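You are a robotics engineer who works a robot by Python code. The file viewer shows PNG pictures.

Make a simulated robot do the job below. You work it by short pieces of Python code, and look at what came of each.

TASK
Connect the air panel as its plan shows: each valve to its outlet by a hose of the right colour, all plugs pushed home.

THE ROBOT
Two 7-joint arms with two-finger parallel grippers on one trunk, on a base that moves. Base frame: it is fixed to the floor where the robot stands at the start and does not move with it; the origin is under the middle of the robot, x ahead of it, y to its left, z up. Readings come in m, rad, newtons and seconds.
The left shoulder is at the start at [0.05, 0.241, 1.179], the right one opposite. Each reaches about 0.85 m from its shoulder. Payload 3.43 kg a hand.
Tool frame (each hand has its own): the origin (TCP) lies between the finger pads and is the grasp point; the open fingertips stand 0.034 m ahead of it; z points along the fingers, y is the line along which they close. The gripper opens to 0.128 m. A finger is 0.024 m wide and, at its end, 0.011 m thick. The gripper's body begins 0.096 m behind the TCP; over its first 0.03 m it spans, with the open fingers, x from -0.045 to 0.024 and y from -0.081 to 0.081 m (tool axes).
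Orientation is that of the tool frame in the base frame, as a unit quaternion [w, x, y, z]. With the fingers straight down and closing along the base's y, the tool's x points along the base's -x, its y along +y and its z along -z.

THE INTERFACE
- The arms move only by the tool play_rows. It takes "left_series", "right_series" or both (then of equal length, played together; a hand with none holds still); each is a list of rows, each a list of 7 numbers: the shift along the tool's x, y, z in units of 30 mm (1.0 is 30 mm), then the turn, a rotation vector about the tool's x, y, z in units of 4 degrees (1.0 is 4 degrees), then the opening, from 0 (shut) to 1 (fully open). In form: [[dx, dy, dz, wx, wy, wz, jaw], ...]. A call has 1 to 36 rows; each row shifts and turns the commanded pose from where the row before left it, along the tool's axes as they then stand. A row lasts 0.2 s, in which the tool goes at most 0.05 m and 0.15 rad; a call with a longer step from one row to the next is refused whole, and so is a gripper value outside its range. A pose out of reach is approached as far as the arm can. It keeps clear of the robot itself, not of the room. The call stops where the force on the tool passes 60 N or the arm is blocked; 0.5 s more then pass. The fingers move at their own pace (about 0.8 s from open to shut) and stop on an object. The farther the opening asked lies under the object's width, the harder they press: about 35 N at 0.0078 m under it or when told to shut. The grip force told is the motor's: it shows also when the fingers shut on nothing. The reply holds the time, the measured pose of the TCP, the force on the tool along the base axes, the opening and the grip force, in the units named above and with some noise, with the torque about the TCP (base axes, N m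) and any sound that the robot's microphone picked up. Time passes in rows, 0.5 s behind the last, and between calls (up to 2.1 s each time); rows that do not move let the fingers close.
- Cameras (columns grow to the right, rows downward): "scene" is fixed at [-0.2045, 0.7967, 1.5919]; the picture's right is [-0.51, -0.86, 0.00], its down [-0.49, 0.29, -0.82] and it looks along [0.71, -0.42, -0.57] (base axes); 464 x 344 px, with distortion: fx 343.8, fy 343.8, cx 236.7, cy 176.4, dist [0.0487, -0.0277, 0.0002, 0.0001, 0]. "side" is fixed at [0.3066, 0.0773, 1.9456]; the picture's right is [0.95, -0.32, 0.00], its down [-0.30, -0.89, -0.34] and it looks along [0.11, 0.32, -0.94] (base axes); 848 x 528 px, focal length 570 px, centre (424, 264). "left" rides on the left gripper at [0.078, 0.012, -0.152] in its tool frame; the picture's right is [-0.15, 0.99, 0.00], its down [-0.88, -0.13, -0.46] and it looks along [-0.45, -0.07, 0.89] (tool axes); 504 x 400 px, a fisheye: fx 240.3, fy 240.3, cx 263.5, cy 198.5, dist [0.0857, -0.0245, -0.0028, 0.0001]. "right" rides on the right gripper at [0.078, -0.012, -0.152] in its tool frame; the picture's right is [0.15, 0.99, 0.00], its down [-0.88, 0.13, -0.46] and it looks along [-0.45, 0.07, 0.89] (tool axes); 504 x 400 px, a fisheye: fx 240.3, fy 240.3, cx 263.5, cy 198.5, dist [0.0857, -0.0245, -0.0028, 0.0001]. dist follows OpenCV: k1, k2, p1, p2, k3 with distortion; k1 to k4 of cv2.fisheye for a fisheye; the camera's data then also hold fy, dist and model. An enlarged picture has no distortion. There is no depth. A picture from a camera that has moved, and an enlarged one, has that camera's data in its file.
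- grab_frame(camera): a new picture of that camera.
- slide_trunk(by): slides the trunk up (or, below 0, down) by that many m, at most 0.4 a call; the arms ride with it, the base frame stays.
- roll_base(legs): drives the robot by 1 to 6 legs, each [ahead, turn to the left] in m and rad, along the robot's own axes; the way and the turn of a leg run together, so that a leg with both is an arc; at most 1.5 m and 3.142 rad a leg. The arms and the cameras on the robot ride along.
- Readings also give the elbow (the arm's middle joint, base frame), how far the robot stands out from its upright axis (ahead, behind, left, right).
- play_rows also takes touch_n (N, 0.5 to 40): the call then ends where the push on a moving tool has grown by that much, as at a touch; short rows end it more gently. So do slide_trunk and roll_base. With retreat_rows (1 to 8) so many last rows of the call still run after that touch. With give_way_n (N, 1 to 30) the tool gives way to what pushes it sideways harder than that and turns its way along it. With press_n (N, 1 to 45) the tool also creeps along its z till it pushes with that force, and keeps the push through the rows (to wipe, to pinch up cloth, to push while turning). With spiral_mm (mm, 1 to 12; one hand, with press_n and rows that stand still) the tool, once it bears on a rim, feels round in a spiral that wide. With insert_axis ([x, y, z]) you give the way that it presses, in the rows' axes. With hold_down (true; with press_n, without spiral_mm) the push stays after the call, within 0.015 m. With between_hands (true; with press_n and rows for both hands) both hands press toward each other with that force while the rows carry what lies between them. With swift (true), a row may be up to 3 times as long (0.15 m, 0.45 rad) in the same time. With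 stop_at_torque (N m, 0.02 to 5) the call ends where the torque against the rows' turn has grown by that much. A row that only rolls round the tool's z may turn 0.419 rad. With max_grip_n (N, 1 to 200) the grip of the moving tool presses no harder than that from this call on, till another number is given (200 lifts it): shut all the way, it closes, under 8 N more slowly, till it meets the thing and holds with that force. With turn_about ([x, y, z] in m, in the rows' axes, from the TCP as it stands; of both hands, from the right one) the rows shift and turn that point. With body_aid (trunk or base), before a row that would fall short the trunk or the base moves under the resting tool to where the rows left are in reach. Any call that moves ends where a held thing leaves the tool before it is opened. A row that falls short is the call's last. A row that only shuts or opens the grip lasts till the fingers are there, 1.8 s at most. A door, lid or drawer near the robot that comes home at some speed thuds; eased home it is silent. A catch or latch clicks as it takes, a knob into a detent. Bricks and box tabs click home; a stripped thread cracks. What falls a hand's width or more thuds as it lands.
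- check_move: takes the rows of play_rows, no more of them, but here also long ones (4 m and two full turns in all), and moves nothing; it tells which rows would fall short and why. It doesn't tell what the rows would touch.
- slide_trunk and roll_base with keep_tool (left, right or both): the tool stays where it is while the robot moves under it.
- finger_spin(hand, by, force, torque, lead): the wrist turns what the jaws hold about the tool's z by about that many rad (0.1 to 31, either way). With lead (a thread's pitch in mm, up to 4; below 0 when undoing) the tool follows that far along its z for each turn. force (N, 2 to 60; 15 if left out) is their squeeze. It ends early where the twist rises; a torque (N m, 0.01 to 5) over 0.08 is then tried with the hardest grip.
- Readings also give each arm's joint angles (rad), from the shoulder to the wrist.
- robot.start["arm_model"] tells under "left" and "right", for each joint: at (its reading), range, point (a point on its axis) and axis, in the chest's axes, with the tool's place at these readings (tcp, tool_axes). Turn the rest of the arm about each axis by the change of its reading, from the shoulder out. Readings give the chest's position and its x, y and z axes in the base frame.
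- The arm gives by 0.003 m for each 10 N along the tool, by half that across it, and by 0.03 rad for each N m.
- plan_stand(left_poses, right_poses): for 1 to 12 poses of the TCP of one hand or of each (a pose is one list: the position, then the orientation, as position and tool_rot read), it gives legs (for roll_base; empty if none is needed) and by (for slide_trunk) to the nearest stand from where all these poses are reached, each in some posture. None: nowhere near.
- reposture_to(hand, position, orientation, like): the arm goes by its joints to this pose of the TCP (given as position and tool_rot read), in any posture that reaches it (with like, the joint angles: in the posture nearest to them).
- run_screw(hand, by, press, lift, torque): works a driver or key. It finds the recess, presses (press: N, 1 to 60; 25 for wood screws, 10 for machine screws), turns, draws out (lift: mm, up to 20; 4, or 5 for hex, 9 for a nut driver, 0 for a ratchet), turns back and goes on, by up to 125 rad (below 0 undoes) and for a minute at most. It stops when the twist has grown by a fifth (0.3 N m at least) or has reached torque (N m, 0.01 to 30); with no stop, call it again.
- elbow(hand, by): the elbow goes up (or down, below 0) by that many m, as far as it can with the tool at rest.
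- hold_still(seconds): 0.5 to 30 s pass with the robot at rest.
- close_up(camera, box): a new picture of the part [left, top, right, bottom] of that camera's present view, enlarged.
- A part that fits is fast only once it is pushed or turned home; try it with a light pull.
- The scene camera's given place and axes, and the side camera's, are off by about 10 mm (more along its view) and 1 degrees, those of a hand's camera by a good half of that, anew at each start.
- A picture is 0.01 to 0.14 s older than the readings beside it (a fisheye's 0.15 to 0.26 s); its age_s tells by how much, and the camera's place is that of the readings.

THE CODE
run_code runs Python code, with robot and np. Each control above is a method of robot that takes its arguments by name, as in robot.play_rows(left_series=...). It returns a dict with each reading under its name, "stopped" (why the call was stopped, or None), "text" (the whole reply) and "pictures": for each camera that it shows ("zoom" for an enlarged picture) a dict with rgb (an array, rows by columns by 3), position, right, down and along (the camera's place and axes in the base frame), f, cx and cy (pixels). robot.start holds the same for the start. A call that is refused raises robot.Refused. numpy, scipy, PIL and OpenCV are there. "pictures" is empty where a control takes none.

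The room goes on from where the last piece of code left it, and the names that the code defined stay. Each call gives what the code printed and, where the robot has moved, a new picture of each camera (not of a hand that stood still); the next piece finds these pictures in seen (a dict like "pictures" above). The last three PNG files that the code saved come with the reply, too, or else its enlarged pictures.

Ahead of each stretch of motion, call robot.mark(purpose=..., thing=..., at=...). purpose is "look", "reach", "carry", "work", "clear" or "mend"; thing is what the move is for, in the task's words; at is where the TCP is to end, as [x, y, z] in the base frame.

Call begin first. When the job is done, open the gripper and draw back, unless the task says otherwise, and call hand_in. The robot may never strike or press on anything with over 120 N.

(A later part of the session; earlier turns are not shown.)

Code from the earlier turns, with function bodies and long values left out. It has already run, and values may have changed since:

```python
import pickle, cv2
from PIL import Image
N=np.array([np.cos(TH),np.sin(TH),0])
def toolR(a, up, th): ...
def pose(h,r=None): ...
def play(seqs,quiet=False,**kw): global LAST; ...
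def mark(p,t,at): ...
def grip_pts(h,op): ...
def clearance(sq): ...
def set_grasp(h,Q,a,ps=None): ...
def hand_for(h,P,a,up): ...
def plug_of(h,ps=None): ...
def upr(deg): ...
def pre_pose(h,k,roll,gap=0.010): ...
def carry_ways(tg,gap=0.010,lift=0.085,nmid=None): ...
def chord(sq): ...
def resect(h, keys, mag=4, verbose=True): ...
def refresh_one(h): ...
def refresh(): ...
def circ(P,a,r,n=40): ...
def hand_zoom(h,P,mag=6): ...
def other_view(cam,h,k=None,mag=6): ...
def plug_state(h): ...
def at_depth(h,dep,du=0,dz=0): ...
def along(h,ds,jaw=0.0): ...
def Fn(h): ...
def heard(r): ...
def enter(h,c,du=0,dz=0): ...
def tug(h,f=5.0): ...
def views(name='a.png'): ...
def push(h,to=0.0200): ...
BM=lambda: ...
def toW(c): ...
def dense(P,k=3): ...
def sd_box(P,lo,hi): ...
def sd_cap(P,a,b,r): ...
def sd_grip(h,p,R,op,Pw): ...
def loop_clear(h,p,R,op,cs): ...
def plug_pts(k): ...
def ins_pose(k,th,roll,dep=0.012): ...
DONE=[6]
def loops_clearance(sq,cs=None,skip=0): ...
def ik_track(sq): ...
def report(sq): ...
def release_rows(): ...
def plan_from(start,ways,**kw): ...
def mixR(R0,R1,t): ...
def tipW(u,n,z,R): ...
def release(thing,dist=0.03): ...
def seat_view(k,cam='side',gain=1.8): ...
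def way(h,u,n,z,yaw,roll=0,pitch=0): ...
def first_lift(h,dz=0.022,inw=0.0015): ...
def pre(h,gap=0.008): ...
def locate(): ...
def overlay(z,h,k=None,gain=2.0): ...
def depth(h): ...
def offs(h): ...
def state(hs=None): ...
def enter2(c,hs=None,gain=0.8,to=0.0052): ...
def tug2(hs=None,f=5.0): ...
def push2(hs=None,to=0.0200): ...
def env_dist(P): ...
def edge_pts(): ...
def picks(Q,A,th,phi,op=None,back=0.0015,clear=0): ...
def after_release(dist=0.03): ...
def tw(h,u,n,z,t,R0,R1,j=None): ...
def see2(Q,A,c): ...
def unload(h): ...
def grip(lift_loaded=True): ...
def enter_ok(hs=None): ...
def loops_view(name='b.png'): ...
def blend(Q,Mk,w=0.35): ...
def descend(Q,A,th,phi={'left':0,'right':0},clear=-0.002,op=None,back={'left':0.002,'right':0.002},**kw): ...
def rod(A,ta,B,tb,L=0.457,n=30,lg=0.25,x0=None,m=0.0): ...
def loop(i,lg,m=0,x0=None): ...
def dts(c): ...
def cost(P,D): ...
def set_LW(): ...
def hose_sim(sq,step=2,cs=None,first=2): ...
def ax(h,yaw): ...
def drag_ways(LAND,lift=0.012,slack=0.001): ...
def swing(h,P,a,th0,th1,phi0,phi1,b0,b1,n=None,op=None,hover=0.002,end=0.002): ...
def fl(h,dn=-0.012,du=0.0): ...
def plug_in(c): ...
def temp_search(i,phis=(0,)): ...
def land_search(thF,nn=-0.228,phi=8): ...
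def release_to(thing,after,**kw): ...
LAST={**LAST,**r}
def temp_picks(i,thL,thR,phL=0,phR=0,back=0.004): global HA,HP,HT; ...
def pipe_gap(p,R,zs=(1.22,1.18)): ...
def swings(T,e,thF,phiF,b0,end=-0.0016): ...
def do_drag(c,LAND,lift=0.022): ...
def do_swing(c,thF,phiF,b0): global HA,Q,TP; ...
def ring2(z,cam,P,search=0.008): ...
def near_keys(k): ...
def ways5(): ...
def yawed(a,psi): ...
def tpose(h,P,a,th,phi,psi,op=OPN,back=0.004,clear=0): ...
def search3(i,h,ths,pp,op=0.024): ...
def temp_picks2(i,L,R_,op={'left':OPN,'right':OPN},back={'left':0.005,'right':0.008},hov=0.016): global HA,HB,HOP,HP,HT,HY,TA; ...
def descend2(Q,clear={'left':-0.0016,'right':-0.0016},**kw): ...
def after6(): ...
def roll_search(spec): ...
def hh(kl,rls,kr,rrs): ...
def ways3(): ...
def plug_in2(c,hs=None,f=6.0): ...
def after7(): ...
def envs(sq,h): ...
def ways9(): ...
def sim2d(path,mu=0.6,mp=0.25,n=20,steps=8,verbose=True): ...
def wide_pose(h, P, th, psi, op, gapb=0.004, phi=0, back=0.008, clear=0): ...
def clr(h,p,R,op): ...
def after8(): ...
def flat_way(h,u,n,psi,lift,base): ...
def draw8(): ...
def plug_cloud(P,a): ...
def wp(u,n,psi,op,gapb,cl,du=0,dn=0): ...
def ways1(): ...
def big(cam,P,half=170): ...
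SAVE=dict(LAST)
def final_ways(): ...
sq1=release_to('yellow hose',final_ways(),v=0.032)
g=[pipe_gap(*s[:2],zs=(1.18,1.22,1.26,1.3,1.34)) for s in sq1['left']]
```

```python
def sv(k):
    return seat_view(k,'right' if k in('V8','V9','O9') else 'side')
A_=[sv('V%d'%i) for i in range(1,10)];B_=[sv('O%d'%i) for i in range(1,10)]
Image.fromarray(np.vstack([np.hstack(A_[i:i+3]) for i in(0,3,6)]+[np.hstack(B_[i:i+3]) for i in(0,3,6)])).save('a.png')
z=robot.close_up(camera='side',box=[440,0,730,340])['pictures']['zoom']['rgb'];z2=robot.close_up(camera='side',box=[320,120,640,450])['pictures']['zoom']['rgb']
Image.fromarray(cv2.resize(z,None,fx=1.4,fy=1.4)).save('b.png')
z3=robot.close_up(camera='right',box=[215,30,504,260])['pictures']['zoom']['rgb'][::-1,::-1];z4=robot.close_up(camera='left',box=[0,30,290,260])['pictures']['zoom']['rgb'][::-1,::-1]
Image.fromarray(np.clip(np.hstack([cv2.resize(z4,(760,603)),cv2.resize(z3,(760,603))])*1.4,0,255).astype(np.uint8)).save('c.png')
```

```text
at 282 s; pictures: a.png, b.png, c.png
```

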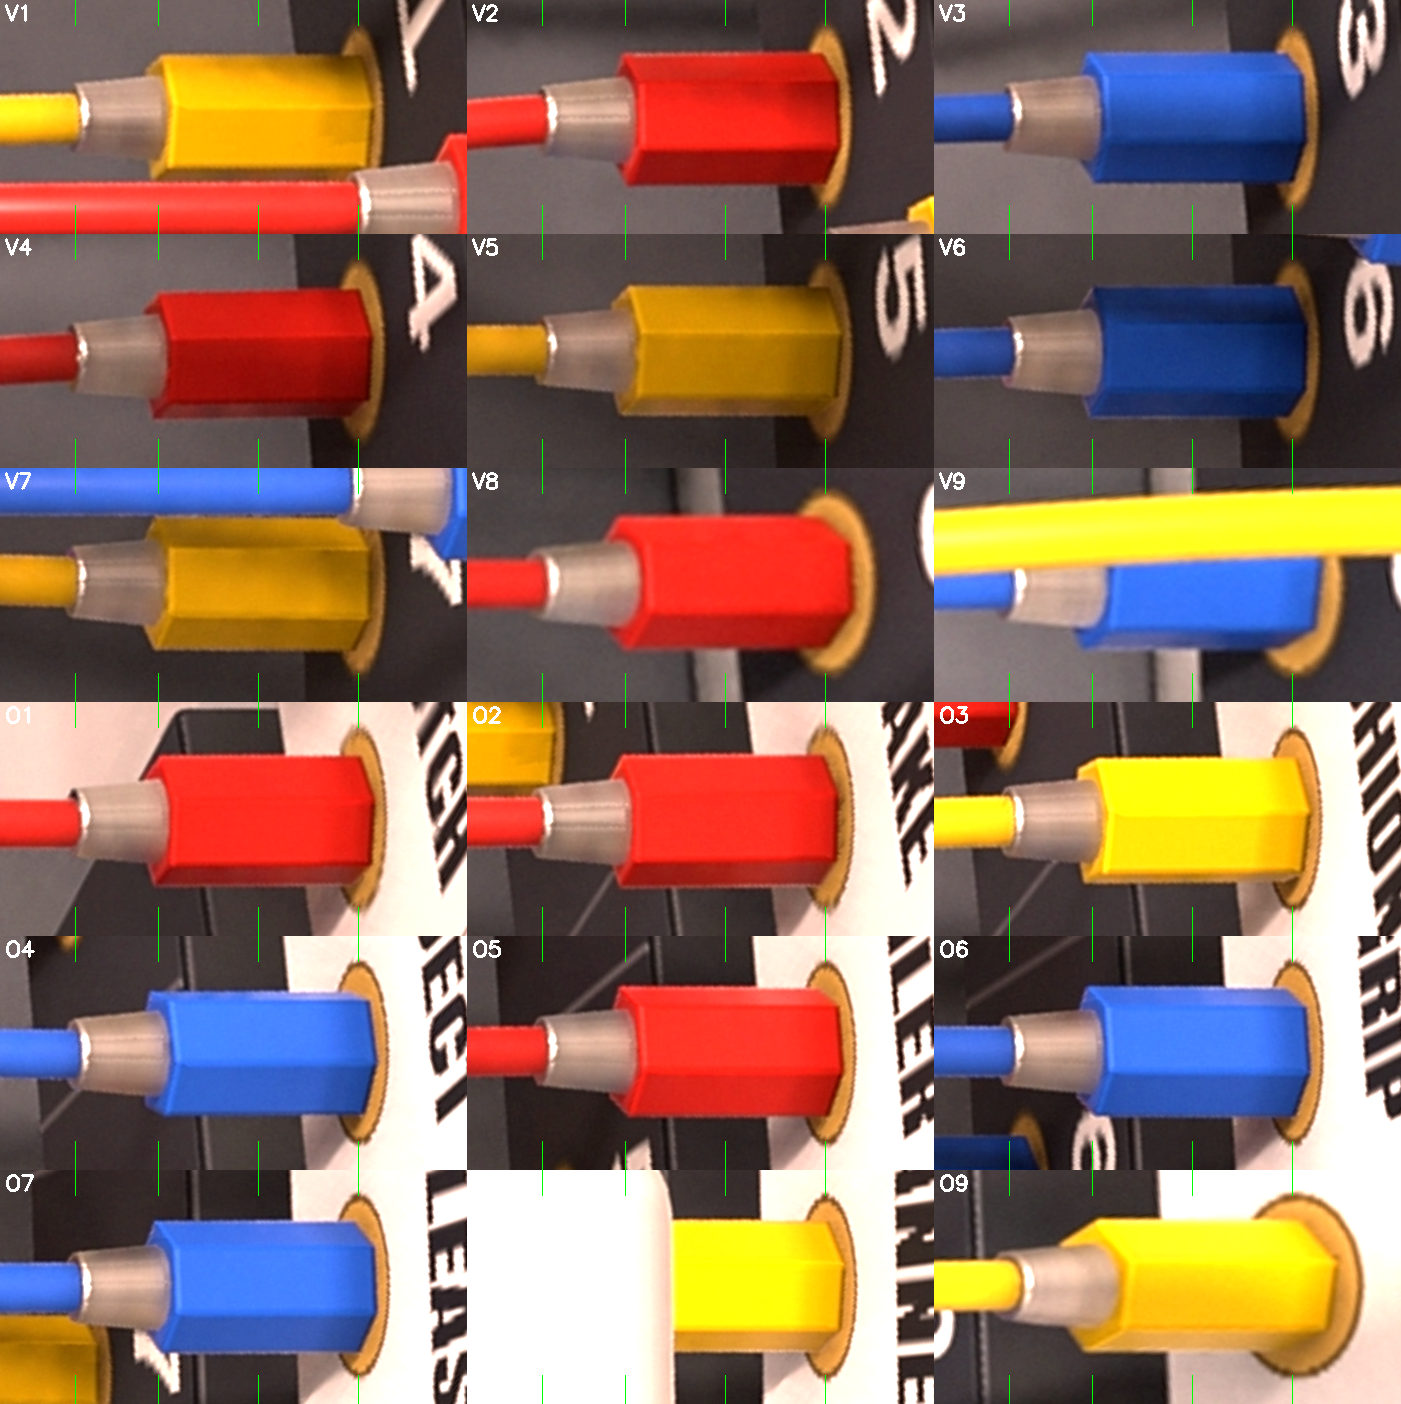

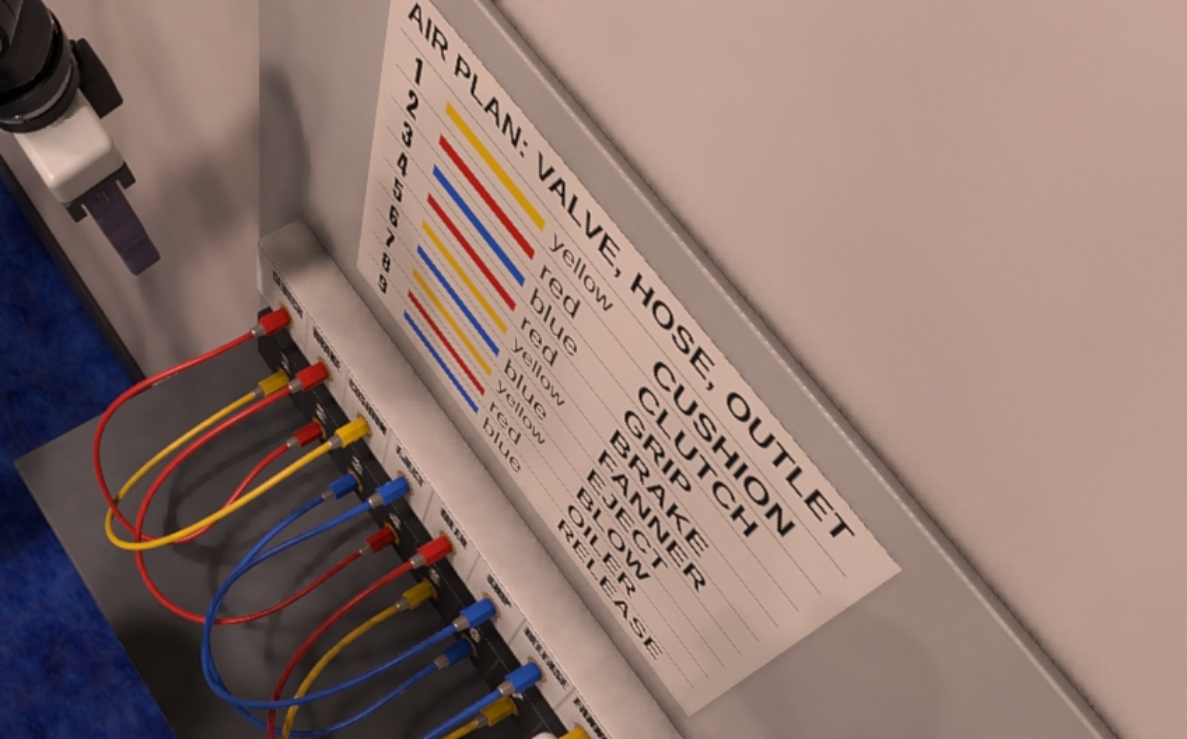

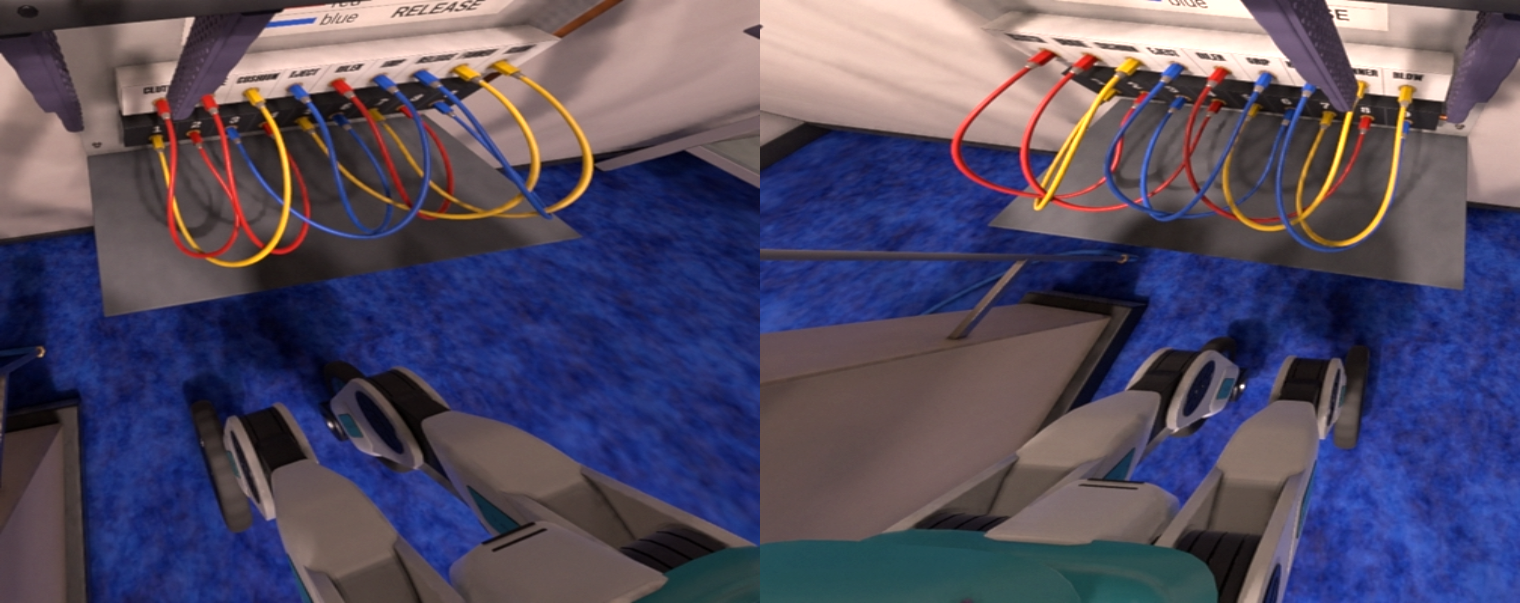

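Request:
hand_in()

```text
Handed in.
```

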